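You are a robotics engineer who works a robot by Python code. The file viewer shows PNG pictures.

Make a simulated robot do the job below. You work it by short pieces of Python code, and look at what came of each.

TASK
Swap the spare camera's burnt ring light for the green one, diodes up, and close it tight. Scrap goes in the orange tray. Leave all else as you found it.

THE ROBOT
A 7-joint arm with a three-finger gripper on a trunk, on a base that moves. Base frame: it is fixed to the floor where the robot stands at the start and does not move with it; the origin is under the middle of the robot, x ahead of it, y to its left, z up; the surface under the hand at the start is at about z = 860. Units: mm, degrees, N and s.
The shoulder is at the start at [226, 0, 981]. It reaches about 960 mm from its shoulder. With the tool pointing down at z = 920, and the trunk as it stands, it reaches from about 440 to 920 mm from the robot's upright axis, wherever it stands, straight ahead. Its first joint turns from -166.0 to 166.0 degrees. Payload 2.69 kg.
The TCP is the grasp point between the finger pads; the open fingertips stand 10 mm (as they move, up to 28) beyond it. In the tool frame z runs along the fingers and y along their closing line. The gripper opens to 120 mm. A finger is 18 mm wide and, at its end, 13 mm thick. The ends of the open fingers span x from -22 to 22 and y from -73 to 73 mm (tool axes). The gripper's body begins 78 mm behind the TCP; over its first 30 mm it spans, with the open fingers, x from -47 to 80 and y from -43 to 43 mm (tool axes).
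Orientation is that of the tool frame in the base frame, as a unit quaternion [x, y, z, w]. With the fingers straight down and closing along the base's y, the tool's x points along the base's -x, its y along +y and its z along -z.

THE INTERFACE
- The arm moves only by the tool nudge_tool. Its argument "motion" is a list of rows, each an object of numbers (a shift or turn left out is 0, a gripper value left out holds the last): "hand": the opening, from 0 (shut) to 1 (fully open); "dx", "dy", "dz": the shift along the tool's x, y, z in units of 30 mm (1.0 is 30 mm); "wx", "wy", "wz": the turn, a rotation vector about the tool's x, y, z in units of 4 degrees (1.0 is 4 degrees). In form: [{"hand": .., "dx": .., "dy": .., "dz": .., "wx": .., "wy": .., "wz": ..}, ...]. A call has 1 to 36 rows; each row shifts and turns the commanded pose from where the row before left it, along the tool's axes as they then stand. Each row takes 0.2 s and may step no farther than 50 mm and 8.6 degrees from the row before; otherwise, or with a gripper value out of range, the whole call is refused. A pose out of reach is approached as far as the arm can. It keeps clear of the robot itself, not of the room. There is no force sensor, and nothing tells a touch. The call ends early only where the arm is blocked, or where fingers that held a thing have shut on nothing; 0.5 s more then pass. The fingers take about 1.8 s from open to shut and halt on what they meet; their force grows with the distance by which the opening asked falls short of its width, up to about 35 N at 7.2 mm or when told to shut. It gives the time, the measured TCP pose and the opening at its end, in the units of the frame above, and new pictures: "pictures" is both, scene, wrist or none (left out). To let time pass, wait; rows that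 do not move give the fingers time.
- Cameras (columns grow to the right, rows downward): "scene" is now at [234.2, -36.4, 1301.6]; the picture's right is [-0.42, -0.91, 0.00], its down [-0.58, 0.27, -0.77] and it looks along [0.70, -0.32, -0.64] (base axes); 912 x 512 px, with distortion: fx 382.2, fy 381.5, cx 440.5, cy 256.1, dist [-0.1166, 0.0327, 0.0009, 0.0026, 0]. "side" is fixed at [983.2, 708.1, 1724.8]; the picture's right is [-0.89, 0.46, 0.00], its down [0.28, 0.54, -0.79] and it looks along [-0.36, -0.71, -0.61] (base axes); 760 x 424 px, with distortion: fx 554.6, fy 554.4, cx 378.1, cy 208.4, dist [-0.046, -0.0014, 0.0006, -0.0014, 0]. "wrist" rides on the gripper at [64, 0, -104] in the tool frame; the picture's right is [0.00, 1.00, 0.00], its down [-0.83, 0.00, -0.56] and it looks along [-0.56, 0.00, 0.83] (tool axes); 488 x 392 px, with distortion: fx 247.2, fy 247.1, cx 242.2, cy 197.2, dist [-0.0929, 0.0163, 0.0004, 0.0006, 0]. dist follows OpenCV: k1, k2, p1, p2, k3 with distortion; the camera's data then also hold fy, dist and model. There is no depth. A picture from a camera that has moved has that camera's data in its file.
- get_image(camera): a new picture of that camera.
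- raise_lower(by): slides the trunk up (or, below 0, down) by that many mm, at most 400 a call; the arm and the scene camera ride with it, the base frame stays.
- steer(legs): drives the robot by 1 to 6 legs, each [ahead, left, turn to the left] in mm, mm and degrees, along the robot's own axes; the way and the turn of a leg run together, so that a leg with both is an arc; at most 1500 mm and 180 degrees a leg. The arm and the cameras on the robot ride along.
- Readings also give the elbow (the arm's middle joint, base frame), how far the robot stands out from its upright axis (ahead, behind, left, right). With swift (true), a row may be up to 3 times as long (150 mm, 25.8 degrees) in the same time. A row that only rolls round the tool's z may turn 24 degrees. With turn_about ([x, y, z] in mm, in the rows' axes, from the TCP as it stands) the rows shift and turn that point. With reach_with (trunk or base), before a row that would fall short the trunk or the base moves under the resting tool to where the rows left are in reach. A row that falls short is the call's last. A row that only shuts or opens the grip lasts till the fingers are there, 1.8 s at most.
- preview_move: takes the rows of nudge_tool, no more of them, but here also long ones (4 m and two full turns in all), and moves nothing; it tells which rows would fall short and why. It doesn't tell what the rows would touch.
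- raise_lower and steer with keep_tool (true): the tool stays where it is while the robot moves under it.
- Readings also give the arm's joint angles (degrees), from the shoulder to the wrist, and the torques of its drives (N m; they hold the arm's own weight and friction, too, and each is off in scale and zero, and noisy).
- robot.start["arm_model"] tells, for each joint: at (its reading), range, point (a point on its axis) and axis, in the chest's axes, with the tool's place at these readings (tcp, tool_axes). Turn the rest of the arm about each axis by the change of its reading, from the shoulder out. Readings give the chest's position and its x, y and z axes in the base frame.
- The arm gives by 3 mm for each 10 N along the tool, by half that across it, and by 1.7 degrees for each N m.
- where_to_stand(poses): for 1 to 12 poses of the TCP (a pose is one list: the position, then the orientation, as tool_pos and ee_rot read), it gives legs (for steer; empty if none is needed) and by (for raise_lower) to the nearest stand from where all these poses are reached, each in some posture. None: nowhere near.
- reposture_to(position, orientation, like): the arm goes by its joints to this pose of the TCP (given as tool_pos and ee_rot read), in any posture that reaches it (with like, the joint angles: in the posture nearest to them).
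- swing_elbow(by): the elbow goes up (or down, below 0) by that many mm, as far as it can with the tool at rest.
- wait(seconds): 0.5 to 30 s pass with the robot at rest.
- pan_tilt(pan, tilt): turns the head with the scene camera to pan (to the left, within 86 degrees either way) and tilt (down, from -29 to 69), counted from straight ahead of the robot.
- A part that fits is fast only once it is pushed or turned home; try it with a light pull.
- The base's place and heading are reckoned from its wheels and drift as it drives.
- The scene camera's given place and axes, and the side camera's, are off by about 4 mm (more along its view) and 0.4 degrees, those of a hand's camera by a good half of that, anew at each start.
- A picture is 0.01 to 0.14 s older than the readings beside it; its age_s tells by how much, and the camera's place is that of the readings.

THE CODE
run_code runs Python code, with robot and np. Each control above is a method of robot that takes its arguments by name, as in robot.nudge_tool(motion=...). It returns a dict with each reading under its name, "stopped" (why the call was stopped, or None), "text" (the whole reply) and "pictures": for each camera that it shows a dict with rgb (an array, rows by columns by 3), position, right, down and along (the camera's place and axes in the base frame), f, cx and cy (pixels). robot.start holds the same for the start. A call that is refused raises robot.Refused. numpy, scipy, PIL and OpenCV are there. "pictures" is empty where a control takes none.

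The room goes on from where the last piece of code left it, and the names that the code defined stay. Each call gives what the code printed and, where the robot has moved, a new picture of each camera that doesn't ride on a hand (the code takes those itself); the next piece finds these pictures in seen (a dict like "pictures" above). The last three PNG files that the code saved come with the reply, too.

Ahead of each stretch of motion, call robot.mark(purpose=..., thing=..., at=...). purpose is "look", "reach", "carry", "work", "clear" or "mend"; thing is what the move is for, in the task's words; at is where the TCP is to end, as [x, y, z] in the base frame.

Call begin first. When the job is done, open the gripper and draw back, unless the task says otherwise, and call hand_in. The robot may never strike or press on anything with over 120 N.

Request:
begin()

```text
The code runs in /workdir/runs/start0.
time: 0.0
tool_pos: [510.8, 136.2, 1101.4]
ee_rot: [0.0, 1.0, 0.0, 0.0]
opening: 120.1
joint angles: [39.7, 116.5, -47.8, 108.8, 132.9, -115.2, 89.5]
joint torques: [-0.3, 11.46, 7.07, -5.19, 0.07, -0.02, 0.07]
elbow: [479.3, -180.0, 1163.4]
trunk travel left (down, up): [-558.0, 56.0]
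robot x, y, heading: [-0.0, -3.2, -0.1]
stands out: [572.0, 306.0, 306.0, 306.0]
chest position: [126.6, -0.3, 980.2]
chest axes: [[1.0, 0.0, 0.0], [0.0, 1.0, 0.0], [0.0, 0.0, 1.0]]
head pan, tilt: [-24.9, 39.7]
at 0 s; pictures: scene, side
```

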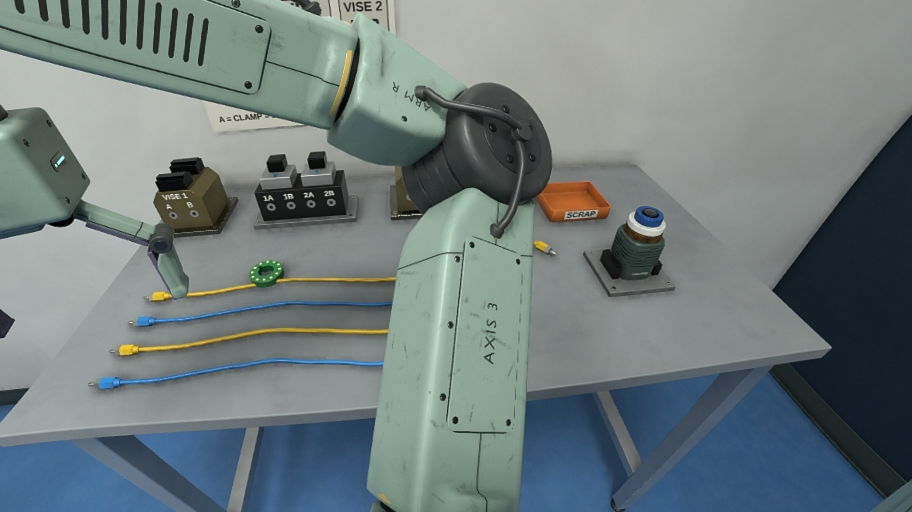

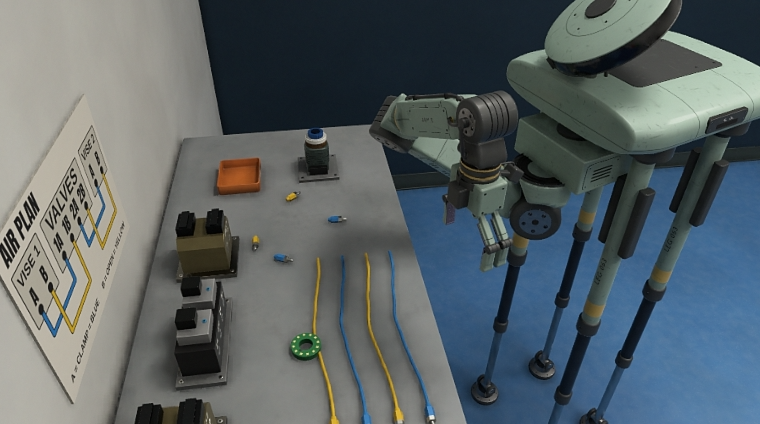

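```python
from PIL import Image
import cv2, json
st=robot.start
print(st.keys())
for k,v in st.items():
    if k not in('pictures',): print(k, v)
for c,p in st['pictures'].items():
    print(c,{k:v for k,v in p.items() if k!='rgb'})
def crop(p,box,s,name):
    im=Image.fromarray(p['rgb'] if isinstance(p,dict) else p).crop(box)
    im=im.resize((int(im.width*s),int(im.height*s)),Image.BICUBIC); im.save(name)
sc=st['pictures']['scene']; sd=st['pictures']['side']
crop(sc,(520,160,720,310),6,'a.png')
crop(sd,(200,110,380,240),6,'b.png')
w=robot.get_image(camera='wrist')
print(w.keys())
crop(w['pictures']['wrist'],(0,0,488,392),2,'c.png')
```

```text
dict_keys(['stopped', 'text', 'time', 'tool_pos', 'ee_rot', 'opening', 'joint angles', 'joint torques', 'elbow', 'trunk travel left (down, up)', 'robot x, y, heading', 'stands out', 'chest position', 'chest axes', 'head pan, tilt', 'pictures', 'arm_model'])
stopped None
text time: 0.0
tool_pos: [510.8, 136.2, 1101.4]
ee_rot: [0.0, 1.0, 0.0, 0.0]
opening: 120.1
joint angles: [39.7, 116.5, -47.8, 108.8, 132.9, -115.2, 89.5]
joint torques: [-0.3, 11.46, 7.07, -5.19, 0.07, -0.02, 0.07]
elbow: [479.3, -180.0, 1163.4]
trunk travel left (down, up): [-558.0, 56.0]
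robot x, y, heading: [-0.0, -3.2, -0.1]
stands out: [572.0, 306.0, 306.0, 306.0]
chest position: [126.6, -0.3, 980.2]
chest axes: [[1.0, 0.0, 0.0], [0.0, 1.0, 0.0], [0.0, 0.0, 1.0]]
head pan, tilt: [-24.9, 39.7]
time 0.0
tool_pos [510.8, 136.2, 1101.4]
ee_rot [0.0, 1.0, 0.0, 0.0]
opening 120.1
joint angles [39.7, 116.5, -47.8, 108.8, 132.9, -115.2, 89.5]
joint torques [-0.3, 11.46, 7.07, -5.19, 0.07, -0.02, 0.07]
elbow [479.3, -180.0, 1163.4]
trunk travel left (down, up) [-558.0, 56.0]
robot x, y, heading [-0.0, -3.2, -0.1]
stands out [572.0, 306.0, 306.0, 306.0]
chest position [126.6, -0.3, 980.2]
chest axes [[1.0, 0.0, 0.0], [0.0, 1.0, 0.0], [0.0, 0.0, 1.0]]
head pan, tilt [-24.9, 39.7]
arm_model {'at': [39.74, 116.53, -47.78, 108.8, 132.93, -115.17, 89.48], 'range': [[-164.0, 164.0], [-66.0, 124.0], [-147.0, 147.0], [2.0, 147.0], [-164.0, 164.0], [-115.0, 115.0], [-172.0, 172.0]], 'point': [[100.0, 0.0, 100.0], [100.0, 0.0, 0.0], [174.3, -61.8, 48.2], [356.2, -179.1, 182.0], [382.9, -85.3, 252.7], [384.9, 136.3, 356.8], [384.9, 136.3, 286.8]], 'axis': [[0.0, 0.0, -1.0], [-0.6394, -0.7689, 0.0], [0.688, -0.5721, 0.4466], [-0.6839, -0.3052, 0.6627], [0.0082, 0.9051, 0.4252], [1.0, -0.009, 0.0], [0.0, 0.0, -1.0]], 'slides': [False, False, False, False, False, False, False], 'tcp': [384.9, 136.3, 121.4], 'tool_axes': [[-1.0, 0.0, 0.0], [0.0, 1.0, 0.0], [0.0, 0.0, -1.0]]}
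scene {'position': array([ 234.2,  -36.4, 1301.6]), 'right': array([-0.4215, -0.9068,  0.    ]), 'down': array([-0.5787,  0.269 , -0.7699]), 'along': array([ 0.6982, -0.3245, -0.6382]), 'f': 382.2, 'cx': 440.5, 'cy': 256.1, 'fy': 381.5, 'dist': array([-0.1166,  0.0327,  0.0009,  0.0026,  0.    ]), 'model': 'radial', 'age_s': 0.097}
wrist {'position': array([ 446.9,  136. , 1205.8]), 'right': array([-3.6e-03,  1.0e+00, -8.0e-04]), 'down': array([0.8306, 0.0034, 0.5568]), 'along': array([ 0.5568,  0.0013, -0.8306]), 'f': 247.2, 'cx': 242.2, 'cy': 197.2, 'fy': 247.1, 'dist': array([-0.0929,  0.0163,  0.0004,  0.0006,  0.    ]), 'model': 'radial', 'age_s': 0.095}
side {'position': array([ 983.2,  708.1, 1724.8]), 'right': array([-0.8898,  0.4564,  0.    ]), 'down': array([ 0.2782,  0.5423, -0.7928]), 'along': array([-0.3618, -0.7054, -0.6095]), 'f': 554.6, 'cx': 378.1, 'cy': 208.4, 'fy': 554.4, 'dist': array([-0.046 , -0.0014,  0.0006, -0.0014,  0.    ]), 'model': 'radial', 'age_s': 0.114}
dict_keys(['stopped', 'text', 'taken', 'pictures'])
at 0 s; pictures: a.png, b.png, c.png
```

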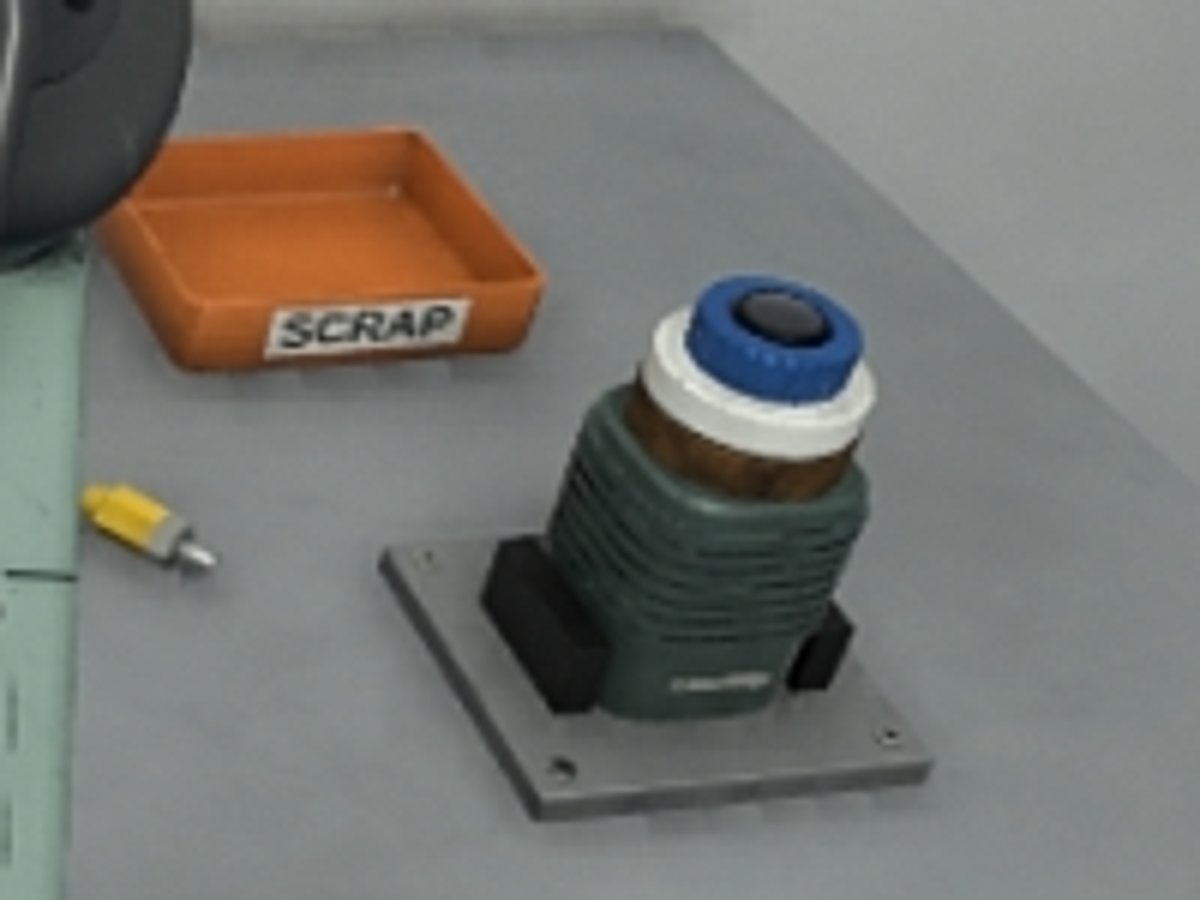

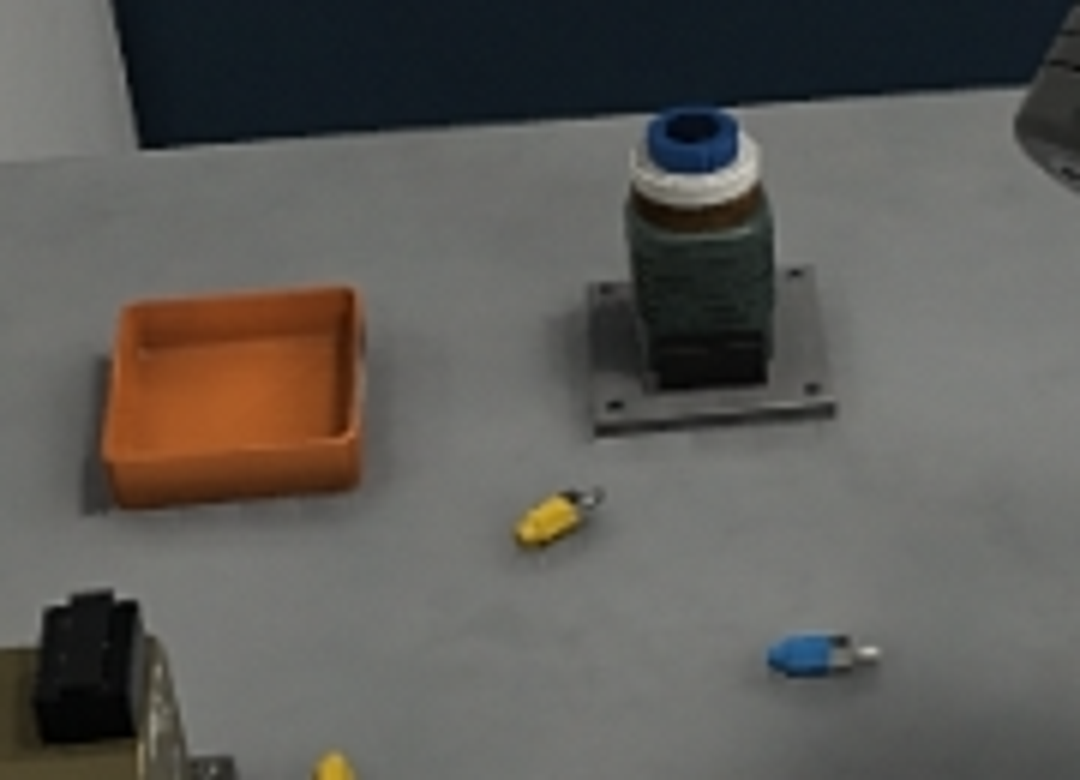

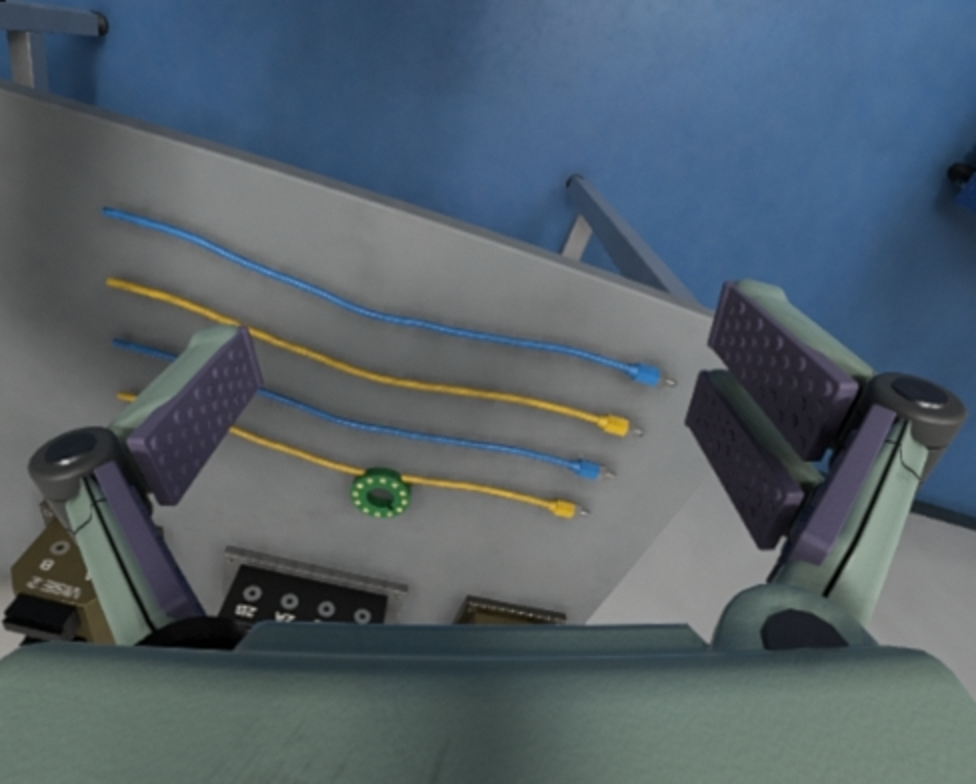

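```python
from scipy.spatial.transform import Rotation as R
from scipy.optimize import least_squares
def K(p): return np.array([[p['f'],0,p['cx']],[0,p.get('fy',p['f']),p['cy']],[0,0,1.]])
def Rm(p):
    M=np.array([p['right'],p['down'],p['along']],float)
    u,s,vt=np.linalg.svd(M); return u@vt
def ray(p,u,v):
    q=cv2.undistortPointsIter(np.array([[[u,v]]],float),K(p),np.array(p['dist'],float),None,None,(3,100,1e-9))[0,0]
    d=Rm(p).T@np.array([q[0],q[1],1]); return d/np.linalg.norm(d)
def onz(p,u,v,z):
    d=ray(p,u,v); o=np.array(p['position'],float); return o+d*(z-o[2])/d[2]
def proj(p,X):
    X=np.atleast_2d(np.array(X,float)); Xc=(X-p['position'])@Rm(p).T
    return cv2.projectPoints(Xc,np.zeros(3),np.zeros(3),K(p),np.array(p['dist'],float))[0][:,0,:]
def tri(obs):
    A=np.zeros((3,3));b=np.zeros(3)
    for p,u,v in obs:
        d=ray(p,u,v);M=np.eye(3)-np.outer(d,d);A+=M;b+=M@p['position']
    X=np.linalg.solve(A,b)
    return X.round(1),[ (proj(p,X)[0]-[u,v]).round(1) for p,u,v in obs]
np.set_printoptions(suppress=True,precision=2)
wr=w['pictures']['wrist']
S=lambda x,y:(sc,520+x/6-.5,160+y/6-.5)
D=lambda x,y:(sd,200+x/6-.5,110+y/6-.5)
print('nut top',tri([S(780,315),D(693,127)]))
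print('plate corners',tri([S(385,552),D(595,425)]),tri([S(540,797),D(835,402)]),tri([S(930,762),D(812,267)]))
print('screws',tri([S(427,556),D(615,405)]),tri([S(562,768),D(812,388)]),tri([S(888,735),D(794,272)]))
print('tray',tri([S(412,130),D(125,303)]),tri([S(543,278),D(358,288)]),tri([S(197,305),D(355,440)]))
print('plug',tri([S(205,560),D(598,495)]))
crop(sc,(230,245,310,305),12,'a.png')
crop(sd,(270,320,350,380),12,'b.png')
crop(wr,(160,220,230,275),14,'c.png')
```

```text
nut top (array([ 537.8, -532.9,  986.3]), [array([-1.1,  1.5]), array([-0.3, -1. ])])
plate corners (array([ 608.8, -497.2,  867.7]), [array([-0.6,  1. ]), array([-0.3, -0.7])]) (array([ 506.1, -461.1,  870.5]), [array([-0.8,  1.3]), array([-0.4, -0.8])]) (array([ 468.2, -573.6,  869.7]), [array([-0.8,  1.2]), array([-0.3, -0.8])])
screws (array([ 597.2, -501.7,  872.8]), [array([-0.8,  1.2]), array([-0.4, -0.8])]) (array([ 511.5, -474.3,  871.5]), [array([-0.7,  1. ]), array([-0.3, -0.6])]) (array([ 479.7, -568.2,  872.8]), [array([-0.7,  1. ]), array([-0.3, -0.7])])
tray (array([ 779.3, -654. ,  893.6]), [array([-0.4,  0.6]), array([-0.2, -0.5])]) (array([ 678.2, -620.2,  893.4]), [array([-0.9,  1.4]), array([-0.4, -1.1])]) (array([ 716.7, -503.4,  890.8]), [array([-0.7,  1.2]), array([-0.4, -1. ])])
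plug (array([ 627.8, -442.8,  869.5]), [array([-0.5,  0.9]), array([-0.3, -0.6])])
at 0 s; pictures: a.png, b.png, c.png
```

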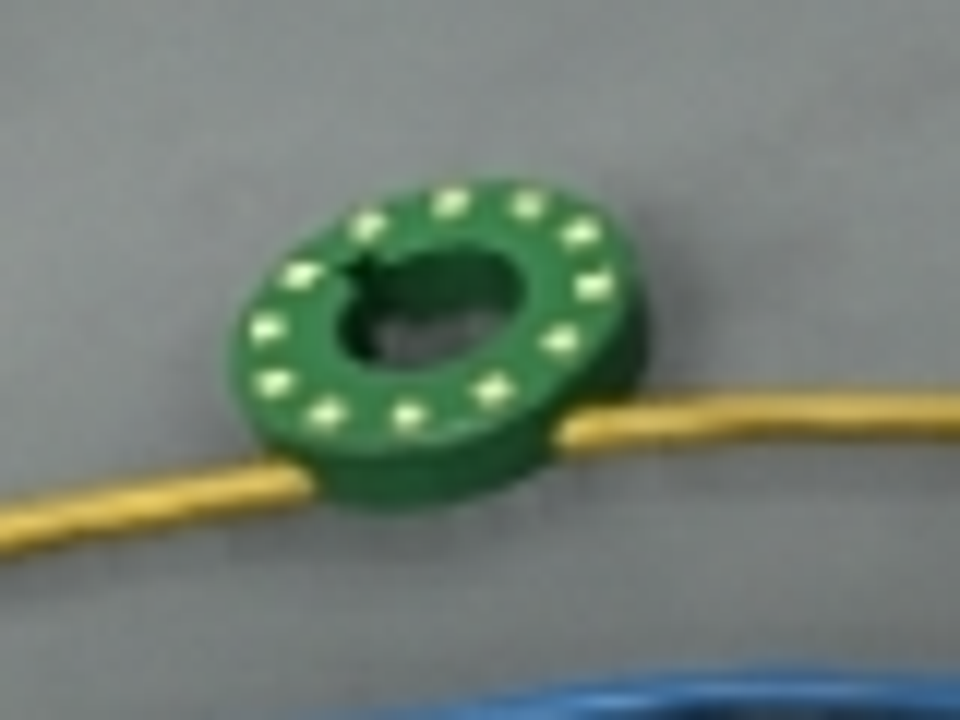

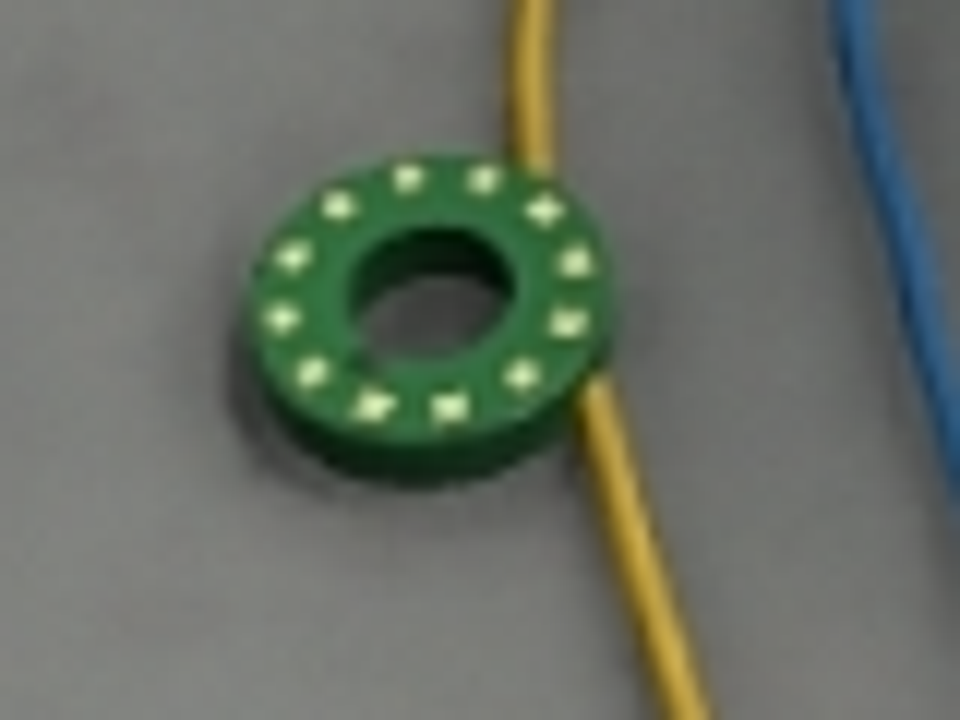

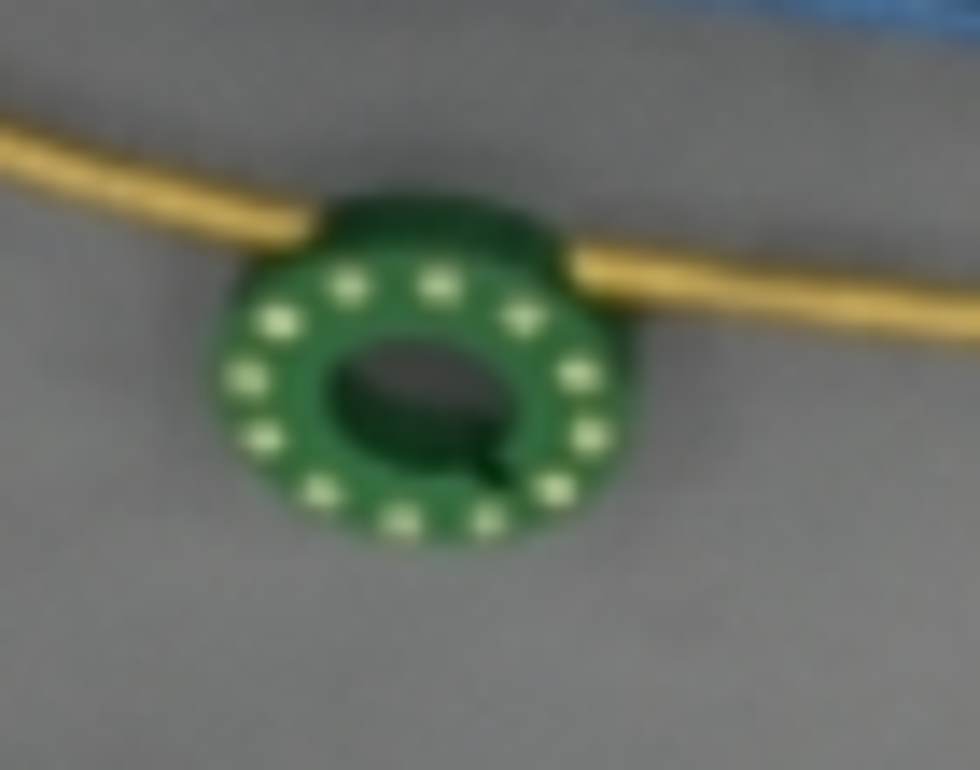

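```python
# diodes in order, starting at the one after the notch going counter-clockwise seen from above
ds=[(300,273),(265,328),(272,382),(327,413),(408,416),(492,390),(560,341),(592,284),(580,232),(527,204),(451,202),(368,226)]
dd=[(374,405),(449,406),(521,375),(567,323),(575,261),(544,208),(483,179),(407,178),(338,206),(291,256),(281,318),(313,373)]
dw=[(555,489),(590,436),(578,374),(523,317),(439,286),(348,286),(279,321),(246,379),(263,438),(321,492),(402,522),(488,521)]
pts=[]
for a,b,c in zip(ds,dd,dw):
    X,e=tri([(sc,230+a[0]/12-.5,245+a[1]/12-.5),(sd,270+b[0]/12-.5,320+b[1]/12-.5),(wr,160+c[0]/14-.5,220+c[1]/14-.5)])
    pts.append(X);print(X,e)
pts=np.array(pts);c=pts.mean(0);print(c,np.linalg.norm(pts-c,axis=1),np.linalg.svd(pts-c)[2][2])
print(np.degrees(np.arctan2(*(pts-c)[:,1::-1].T)))
```

```text
[810.8  53.  870.9] [array([0.9, 1.5]), array([ 0.4, -0.1]), array([0.2, 1.7])]
[800.3  58.8 870.9] [array([0.9, 1.5]), array([ 0.4, -0. ]), array([0.1, 1.8])]
[787.9  58.4 871.1] [array([0.9, 1.3]), array([0.5, 0. ]), array([0.2, 1.7])]
[777.6  51.8 870.8] [array([0.8, 1.5]), array([ 0.4, -0.1]), array([0.1, 1.7])]
[771.8  41.  871. ] [array([0.7, 1.5]), array([ 0.4, -0.1]), array([0.1, 1.7])]
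[772.1  28.9 871.1] [array([0.9, 1.5]), array([ 0.4, -0. ]), array([0.2, 1.8])]
[778.7  18.7 871.1] [array([0.8, 1.5]), array([ 0.4, -0.1]), array([0.2, 1.8])]
[789.6  12.7 871.1] [array([0.9, 1.4]), array([ 0.4, -0.1]), array([0.3, 1.7])]
[801.7  13.1 871.1] [array([0.9, 1.6]), array([ 0.4, -0.1]), array([0.2, 1.9])]
[812.1  19.7 871.2] [array([0.9, 1.5]), array([0.4, 0. ]), array([0.2, 1.8])]
[817.9  30.4 871. ] [array([0.8, 1.4]), array([ 0.4, -0. ]), array([0.2, 1.7])]
[817.3  42.8 871.1] [array([0.8, 1.5]), array([ 0.3, -0.1]), array([0.2, 1.7])]
[794.82  35.77 871.03] [23.5  23.67 23.66 23.52 23.6  23.73 23.48 23.66 23.7  23.6  23.7  23.56] [ 0. -0. -1.]
[  47.14   76.6   107.    137.05  167.21 -163.16 -133.35 -102.74  -73.11
  -42.93  -13.11   17.35]
at 0 s; pictures: none, as the robot has not moved
```

```python
for uv in [(830,347),(635,164),(0,437),(375,409),(530,391)]:
    print(uv,onz(sc,*uv,860))
def Q(yaw):  # fingers down; yaw = turn about base z from the start orientation
    return (R.from_euler('z',yaw,degrees=True)*R.from_quat([0,1,0,0]))
def pose(p,yaw): return list(map(float,p))+list(map(float,Q(yaw).as_quat()))
for ps in ([pose([538,-533,1000],-60),pose([538,-533,1090],-60),pose([795,36,885],0)],
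           [pose([538,-533,1000],-60),pose([538,-533,1090],-60),pose([795,36,885],0),pose([748,-579,895],-40),pose([748,-579,960],-40)]):
    r=robot.where_to_stand(poses=ps);print(r['text'])
crop(sc,(0,0,912,512),2,'a.png')
crop(sd,(0,0,760,424),2,'b.png')
```

```text
(830, 347) [ 274.52 -703.41  860.  ]
(635, 164) [ 849.93 -896.95  860.  ]
(0, 437) [630.51 383.93 860.  ]
(375, 409) [482.05 -61.83 860.  ]
(530, 391) [ 422.01 -250.37  860.  ]
legs: [[75.0, -150.0, 0.0]]
by: 0.0
legs: [[150.0, -225.0, 0.0]]
by: 0.0
at 0 s; pictures: scene, side, a.png, b.png
```

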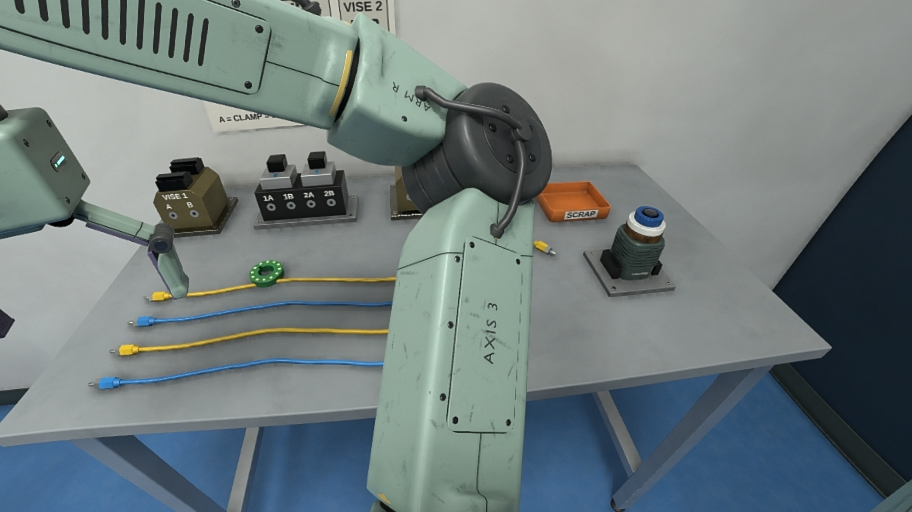

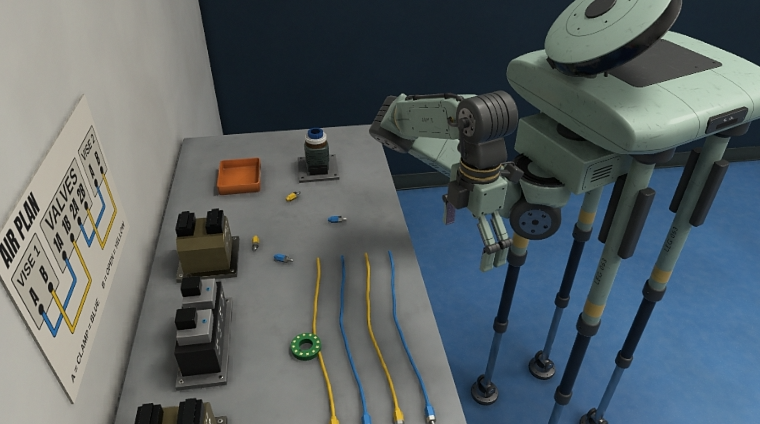

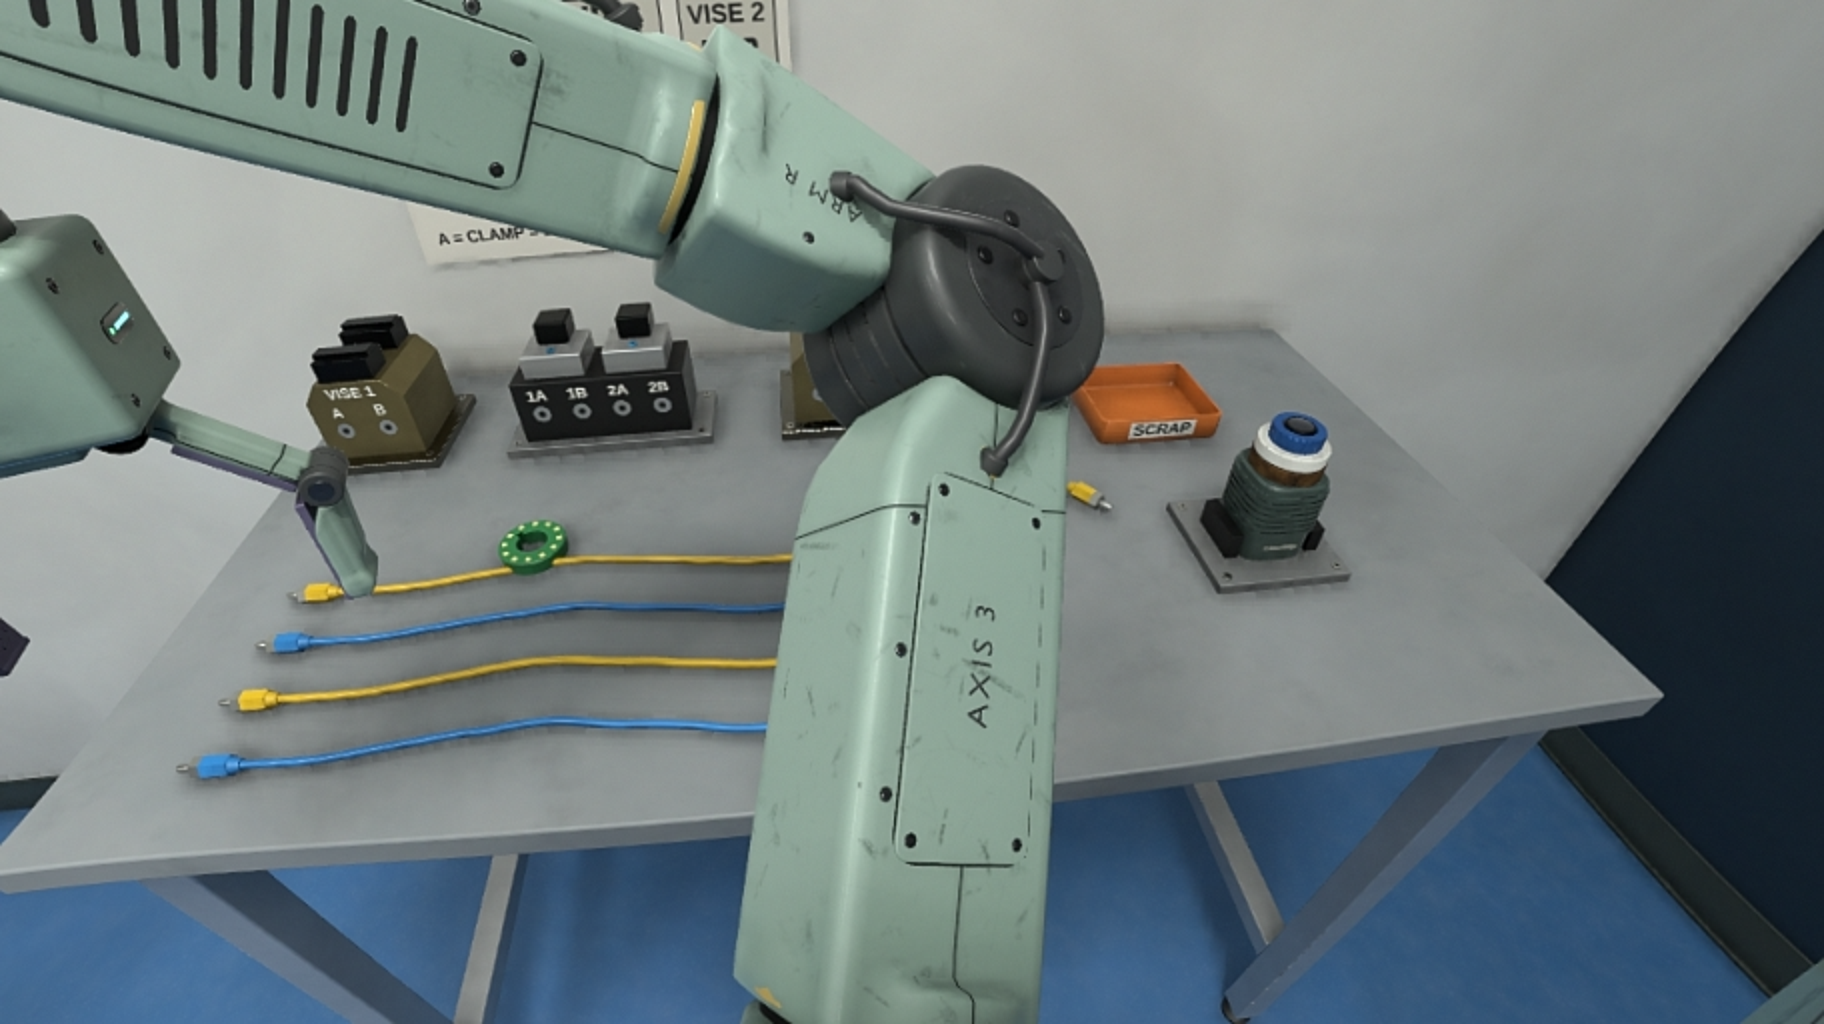

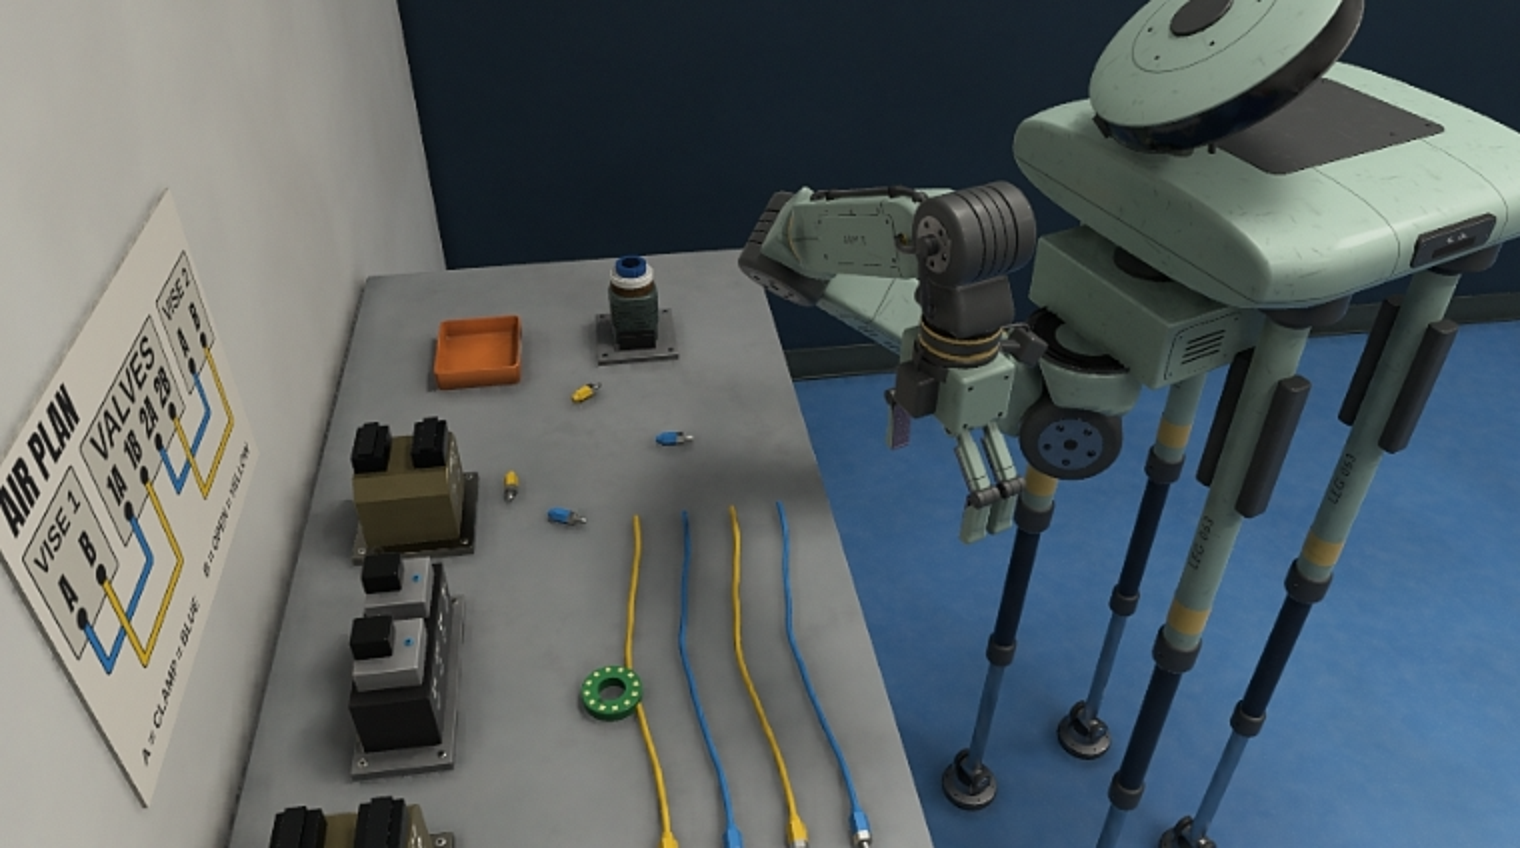

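```python
robot.mark(purpose='reach',thing="spare camera's blue lock nut",at=[538,-533,998])
r=robot.steer(legs=[[28,-125,-18]])
print(r['text'])
last=r
sc1=r['pictures']['scene']
wr1=robot.get_image(camera='wrist')['pictures']['wrist']
crop(wr1,(0,0,488,392),2,'c.png')
print(proj(sc1,[538,-533,986]))
u,v=proj(sc1,[538,-533,950])[0].astype(int)
box1=(u-60,v-50,u+60,v+70);print(box1)
crop(sc1,box1,9,'a.png')
```

```text
time: 1.9
tool_pos: [536.0, -154.9, 1101.1]
ee_rot: [0.154, 0.988, 0.0, 0.001]
opening: 120.1
joint angles: [39.7, 116.5, -47.8, 108.8, 132.9, -115.2, 89.5]
joint torques: [0.07, 11.84, 7.01, -5.5, 0.0, -0.07, 0.11]
elbow: [412.3, -446.5, 1161.8]
trunk travel left (down, up): [-558.0, 56.0]
robot x, y, heading: [5.7, -131.0, -17.8]
stands out: [572.0, 306.0, 306.0, 306.0]
chest position: [127.9, -167.3, 980.8]
chest axes: [[0.9521, -0.3059, 0.0], [0.3059, 0.9521, 0.0003], [-0.0001, -0.0003, 1.0]]
head pan, tilt: [-24.9, 39.7]
[[442.45 231.1 ]]
(np.int64(382), np.int64(200), np.int64(502), np.int64(320))
at 2 s; pictures: scene, side, c.png, a.png
```

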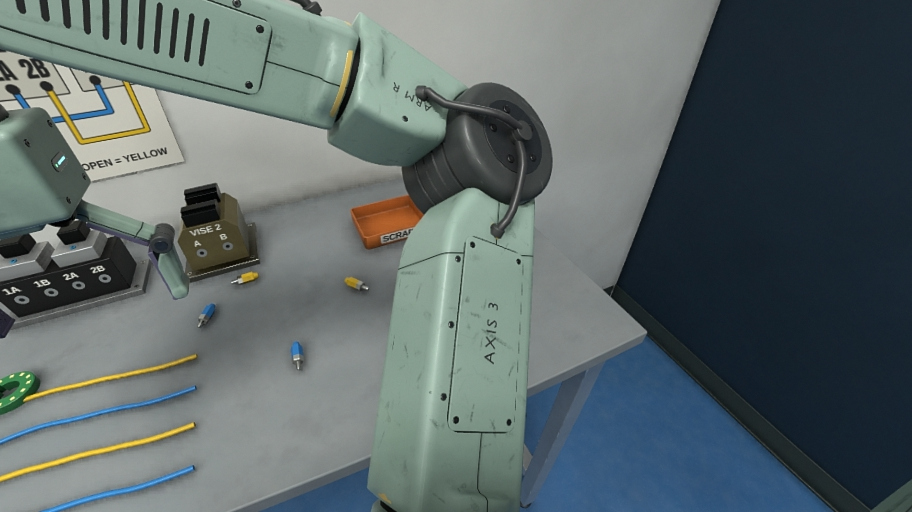

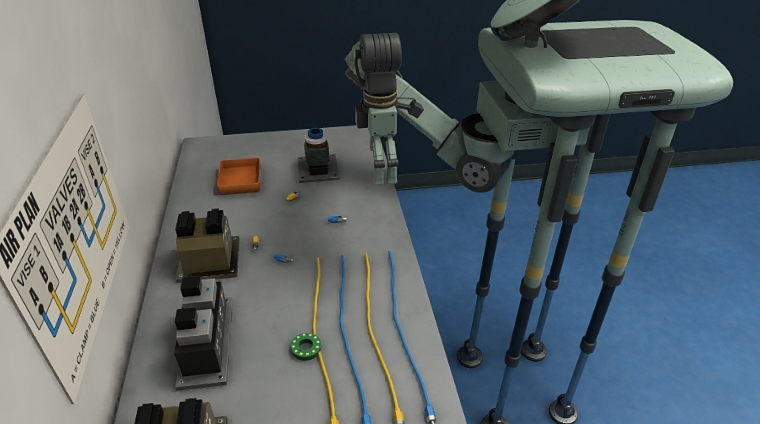

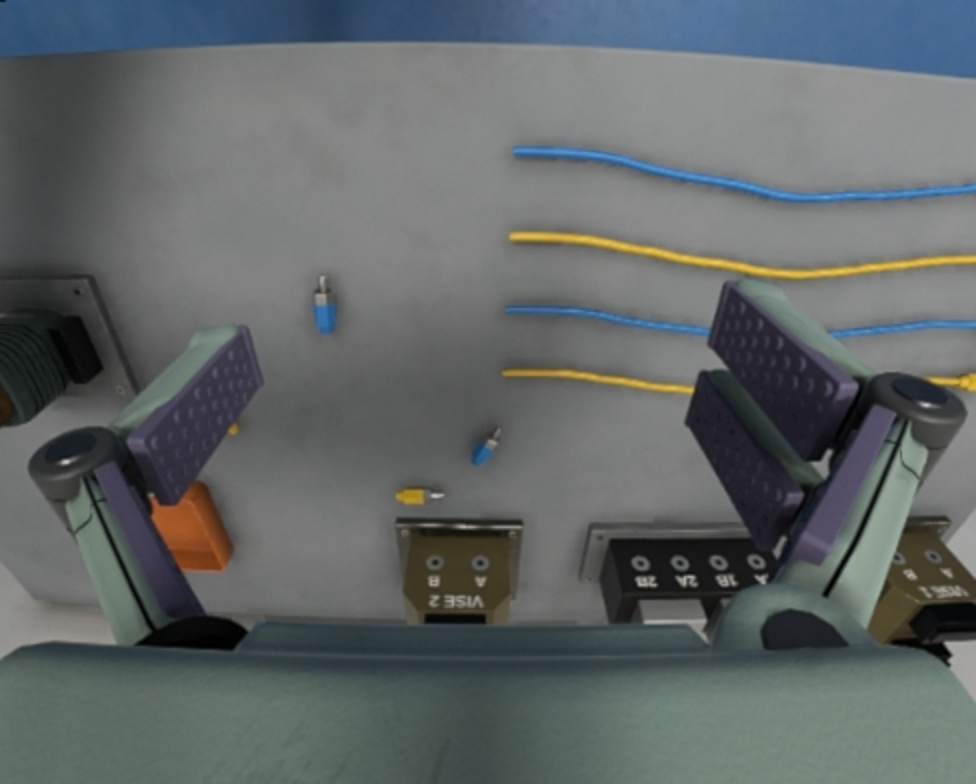

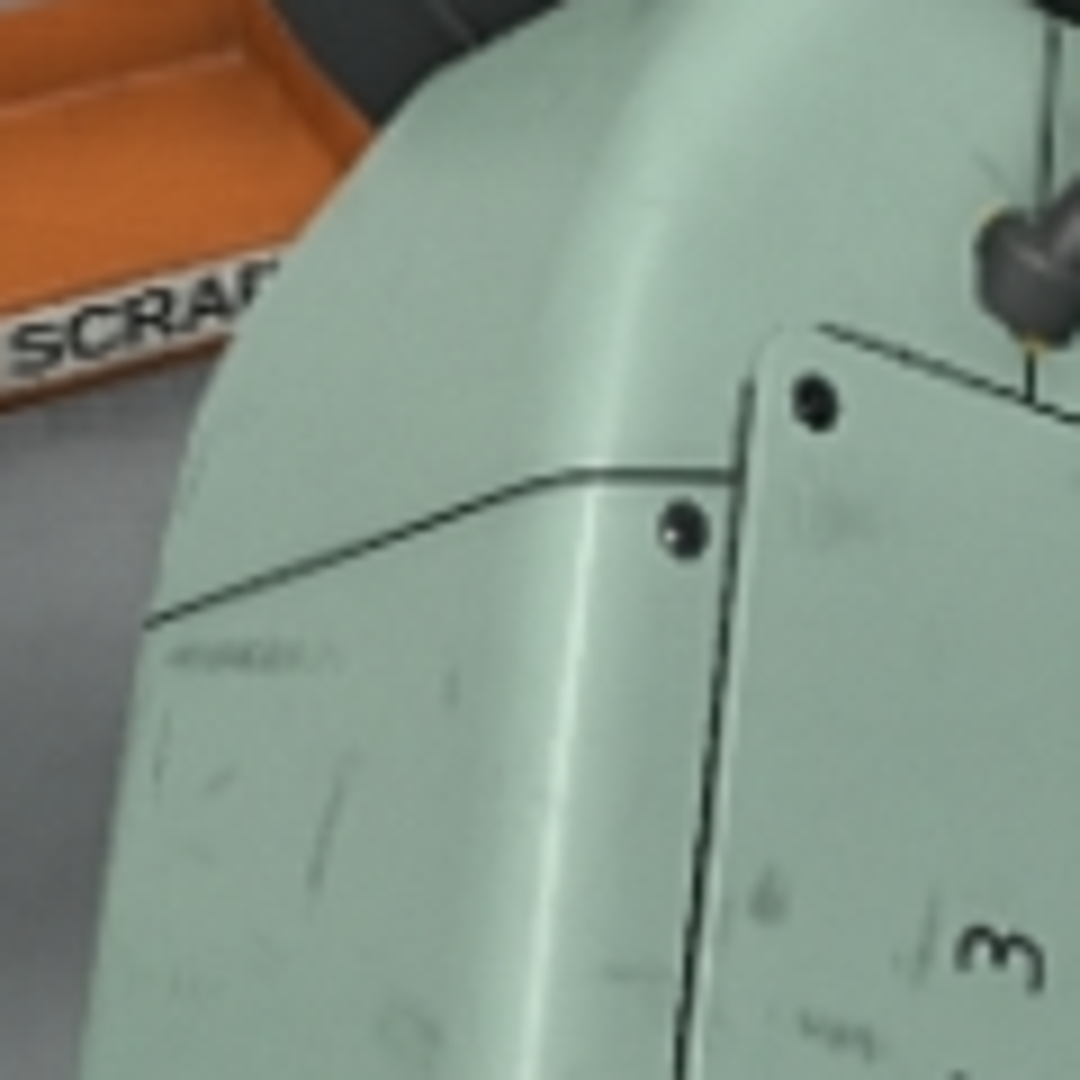

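```python
def yaw_of(q):
    M=(R.from_quat(q)*R.from_quat([0,1,0,0]).inv()).as_matrix(); return np.degrees(np.arctan2(M[1,0],M[0,0]))
cmd={'p':np.array(last['tool_pos'],float),'R':R.from_quat(last['ee_rot']),'yaw':yaw_of(last['ee_rot']),'o':120.}
log=[]
def rows_from(poses):
    p,Rr=cmd['p'].copy(),cmd['R'];rows=[]
    for (p2,y2,o2) in poses:
        R2=Q(y2);d=Rr.inv().apply(np.array(p2)-p)/30;wv=np.degrees((Rr.inv()*R2).as_rotvec())/4
        row={k:float(x) for k,x in zip(('dx','dy','dz','wx','wy','wz'),list(d)+list(wv)) if abs(x)>1e-7}
        if o2 is not None: row['hand']=float(np.clip(o2/120,0,1))
        if not row: row={'dx':0.}
        rows.append(row);p,Rr=np.array(p2,float),R2
    return rows
def line(p2,y2=None,o=None,step=40,ystep=8,n=None,frm=None,ease=True):
    p1,y1=(cmd['p'],cmd['yaw']) if frm is None else (np.array(frm[0],float),frm[1])
    p2=np.array(p2,float);y2=y1 if y2 is None else y2
    m=max(np.linalg.norm(p2-p1)/step,abs(y2-y1)/ystep,1e-6)
    if n is None: n=int(np.ceil(m))+(1 if ease and m>1 else 0)
    wts=np.ones(n)
    if ease and n>2: wts[0]=wts[-1]=.5
    s=np.cumsum(wts)/wts.sum()
    return [(p1+(p2-p1)*t,y1+(y2-y1)*t,o) for t in s]
def go(poses,pictures='both',show=True,**kw):
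    global last
    rows=rows_from(poses)
    r=robot.nudge_tool(motion=rows,pictures=pictures,**kw)
    cmd['p']=np.array(poses[-1][0],float);cmd['yaw']=poses[-1][1];cmd['R']=Q(cmd['yaw'])
    for ps in poses:
        if ps[2] is not None: cmd['o']=ps[2]
    last=r;r['cmd']=(cmd['p'].copy(),cmd['yaw'],cmd['o']);log.append(r)
    if show:
        er=np.degrees((R.from_quat(r['ee_rot'])*cmd['R'].inv()).as_rotvec())
        print('#',len(log)-1,'t',r['time'],'stopped',r['stopped'],'cmd',cmd['p'],round(cmd['yaw'],1),'meas',r['tool_pos'],'err',np.array(r['tool_pos'])-cmd['p'],'rot err',er,'open',r['opening'])
        print('   j',r['joint angles'],'tq',r['joint torques'],'elbow',r['elbow'],'base',r['robot x, y, heading'],'chest',r['chest position'])
    return r
def pv(poses):
    print(robot.preview_move(motion=rows_from(poses))['text'])
P=line([536,-515,1062],-95,80,step=42)
print(len(P));pv(P)
r=go(P)
print(r['text'])
crop(r['pictures']['wrist'],(0,0,488,392),2.4,'c.png')
```

```text
11
every row is in reach
# 0 t 4.6 stopped None cmd [ 536. -515. 1062.] -95.0 meas [536.3, -518.2, 1062.4] err [ 0.3 -3.2  0.4] rot err [0.49 0.14 0.06] open 79.9
   j [78.8, 112.0, -61.7, 92.5, 116.1, -115.1, 102.4] tq [0.19, 16.23, 8.9, -3.22, -0.01, 0.1, 0.08] elbow [214.6, -528.4, 1130.8] base [5.7, -131.3, -17.8] chest [127.9, -167.5, 980.8]
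time: 4.6
tool_pos: [536.3, -518.2, 1062.4]
ee_rot: [0.737, 0.676, 0.002, -0.004]
opening: 79.9
joint angles: [78.8, 112.0, -61.7, 92.5, 116.1, -115.1, 102.4]
joint torques: [0.19, 16.23, 8.9, -3.22, -0.01, 0.1, 0.08]
elbow: [214.6, -528.4, 1130.8]
joints allow a turn about the tool's z of: [10.0, -270.0]
trunk travel left (down, up): [-558.0, 56.0]
robot x, y, heading: [5.7, -131.3, -17.8]
stands out: [686.0, 306.0, 306.0, 386.0]
chest position: [127.9, -167.5, 980.8]
chest axes: [[0.952, -0.3062, 0.0], [0.3062, 0.952, 0.0], [0.0, 0.0, 1.0]]
head pan, tilt: [-24.9, 39.7]
at 5 s; pictures: scene, side, c.png
```

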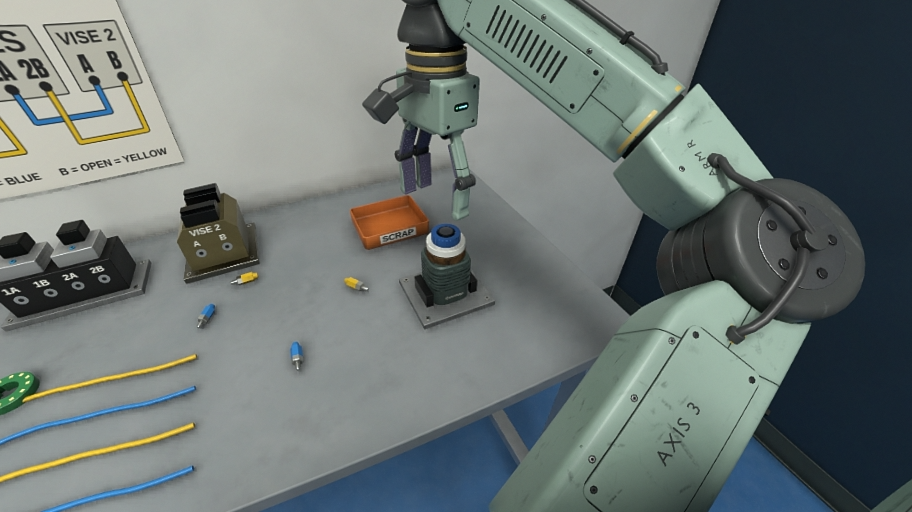

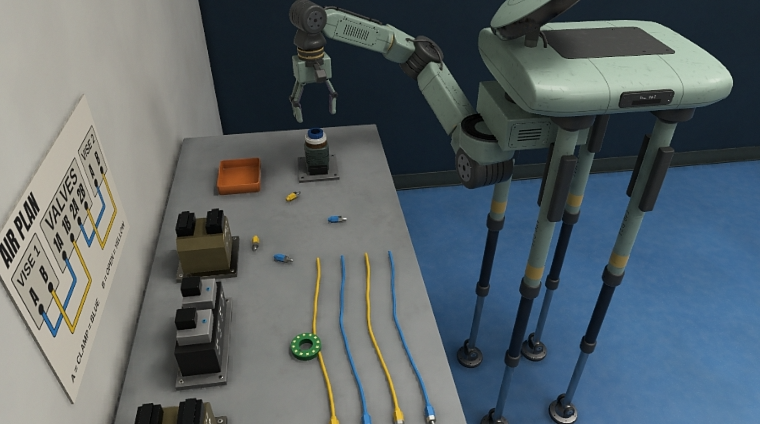

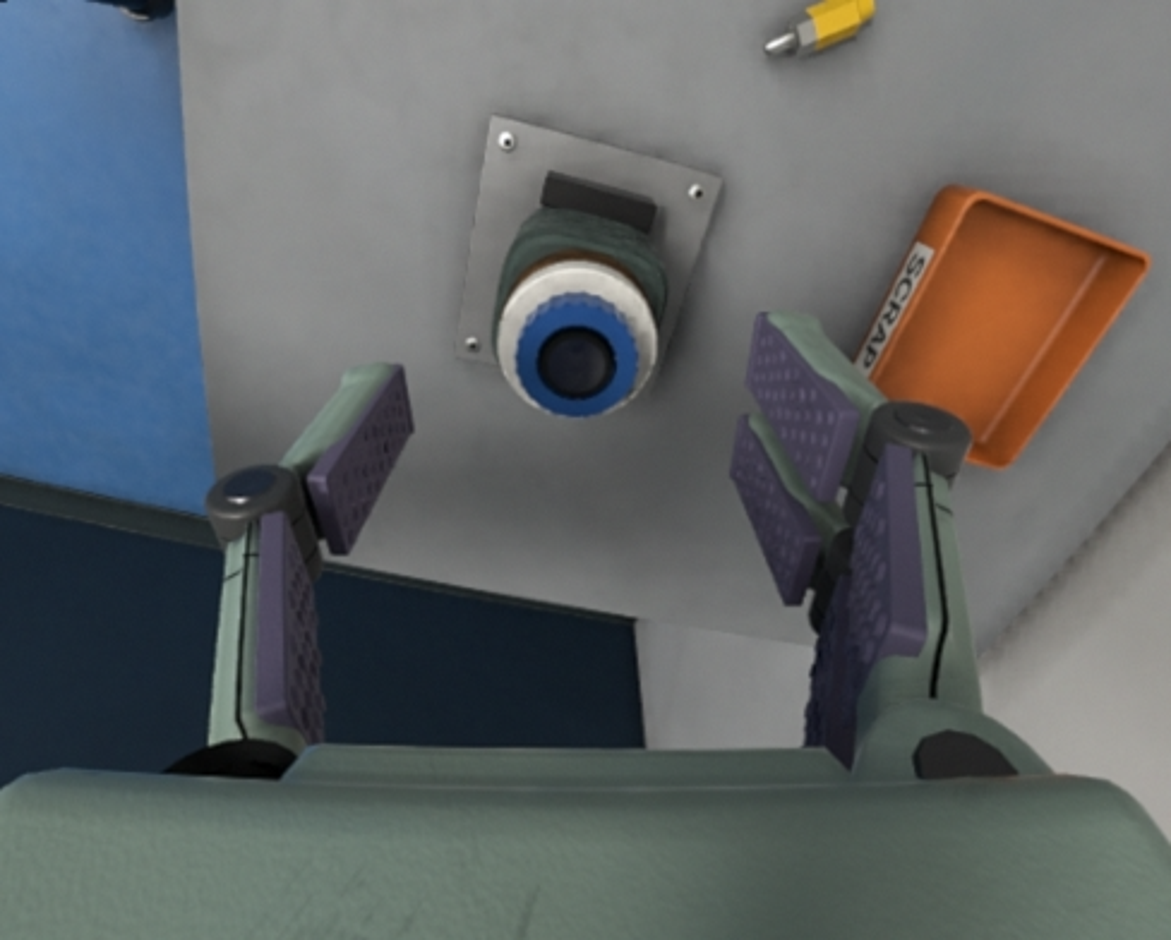

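```python
from scipy.ndimage import map_coordinates, gaussian_filter
from PIL import ImageDraw
def circ(c,rad,a0=0,a1=360,n=73):
    a=np.radians(np.linspace(a0,a1,n));return np.c_[c[0]+rad*np.cos(a),c[1]+rad*np.sin(a),np.full(n,c[2])]
def view(p,ctr,half,s,name,curves=(),pts=(),gamma=1):
    if len(ctr)==3: ctr=proj(p,ctr)[0]
    hx,hy=(half,half) if np.isscalar(half) else half
    u0,v0=int(ctr[0]-hx),int(ctr[1]-hy)
    a=p['rgb']
    if gamma!=1: a=(255*(a/255.)**gamma)
    im=Image.fromarray(np.clip(a,0,255).astype(np.uint8)).crop((u0,v0,u0+2*hx,v0+2*hy)).resize((2*hx*s,2*hy*s),Image.BICUBIC)
    d=ImageDraw.Draw(im)
    for cv in curves:
        for x,y in (proj(p,cv)+.5-[u0,v0])*s: d.ellipse((x-1,y-1,x+1,y+1),fill=(255,0,0))
    for X in pts:
        x,y=((proj(p,X)+.5-[u0,v0])*s)[0];d.line((x-6,y,x+6,y),fill=(255,255,0));d.line((x,y-6,x,y+6),fill=(255,255,0))
    if name: im.save(name)
    f=lambda x,y:(p,u0+x/s-.5,v0+y/s-.5)
    f.im=im
    return f
def avg(cam,n=6):
    ps=[robot.get_image(camera=cam)['pictures'][cam] for i in range(n)]
    p=dict(ps[0]);p['rgb']=np.mean([q['rgb'].astype(float) for q in ps],0)
    p['sd']=np.std([q['rgb'].astype(float) for q in ps],0).mean()
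    return p
w0=avg('wrist',3);s0=avg('scene',3);print(w0['sd'],s0['sd'])
print({k:v for k,v in w0.items() if k!='rgb'})
VW=view(w0,(240,160),(110,100),5,'a.png')
VS=view(s0,(445,235),(55,65),8,'b.png')
pv(line([538,-533,1030],-160,70))
```

```text
6.770766377673194 0.5544528961977939
{'position': array([ 541.9, -454.1, 1164.2]), 'right': array([ 1.  , -0.08, -0.  ]), 'down': array([-0.07, -0.83,  0.55]), 'along': array([-0.05, -0.55, -0.83]), 'f': 247.2, 'cx': 242.2, 'cy': 197.2, 'fy': 247.1, 'dist': array([-0.09,  0.02,  0.  ,  0.  ,  0.  ]), 'model': 'radial', 'age_s': 0.1, 'sd': np.float64(6.770766377673194)}
every row is in reach
at 5 s; pictures: scene, side, a.png, b.png
```

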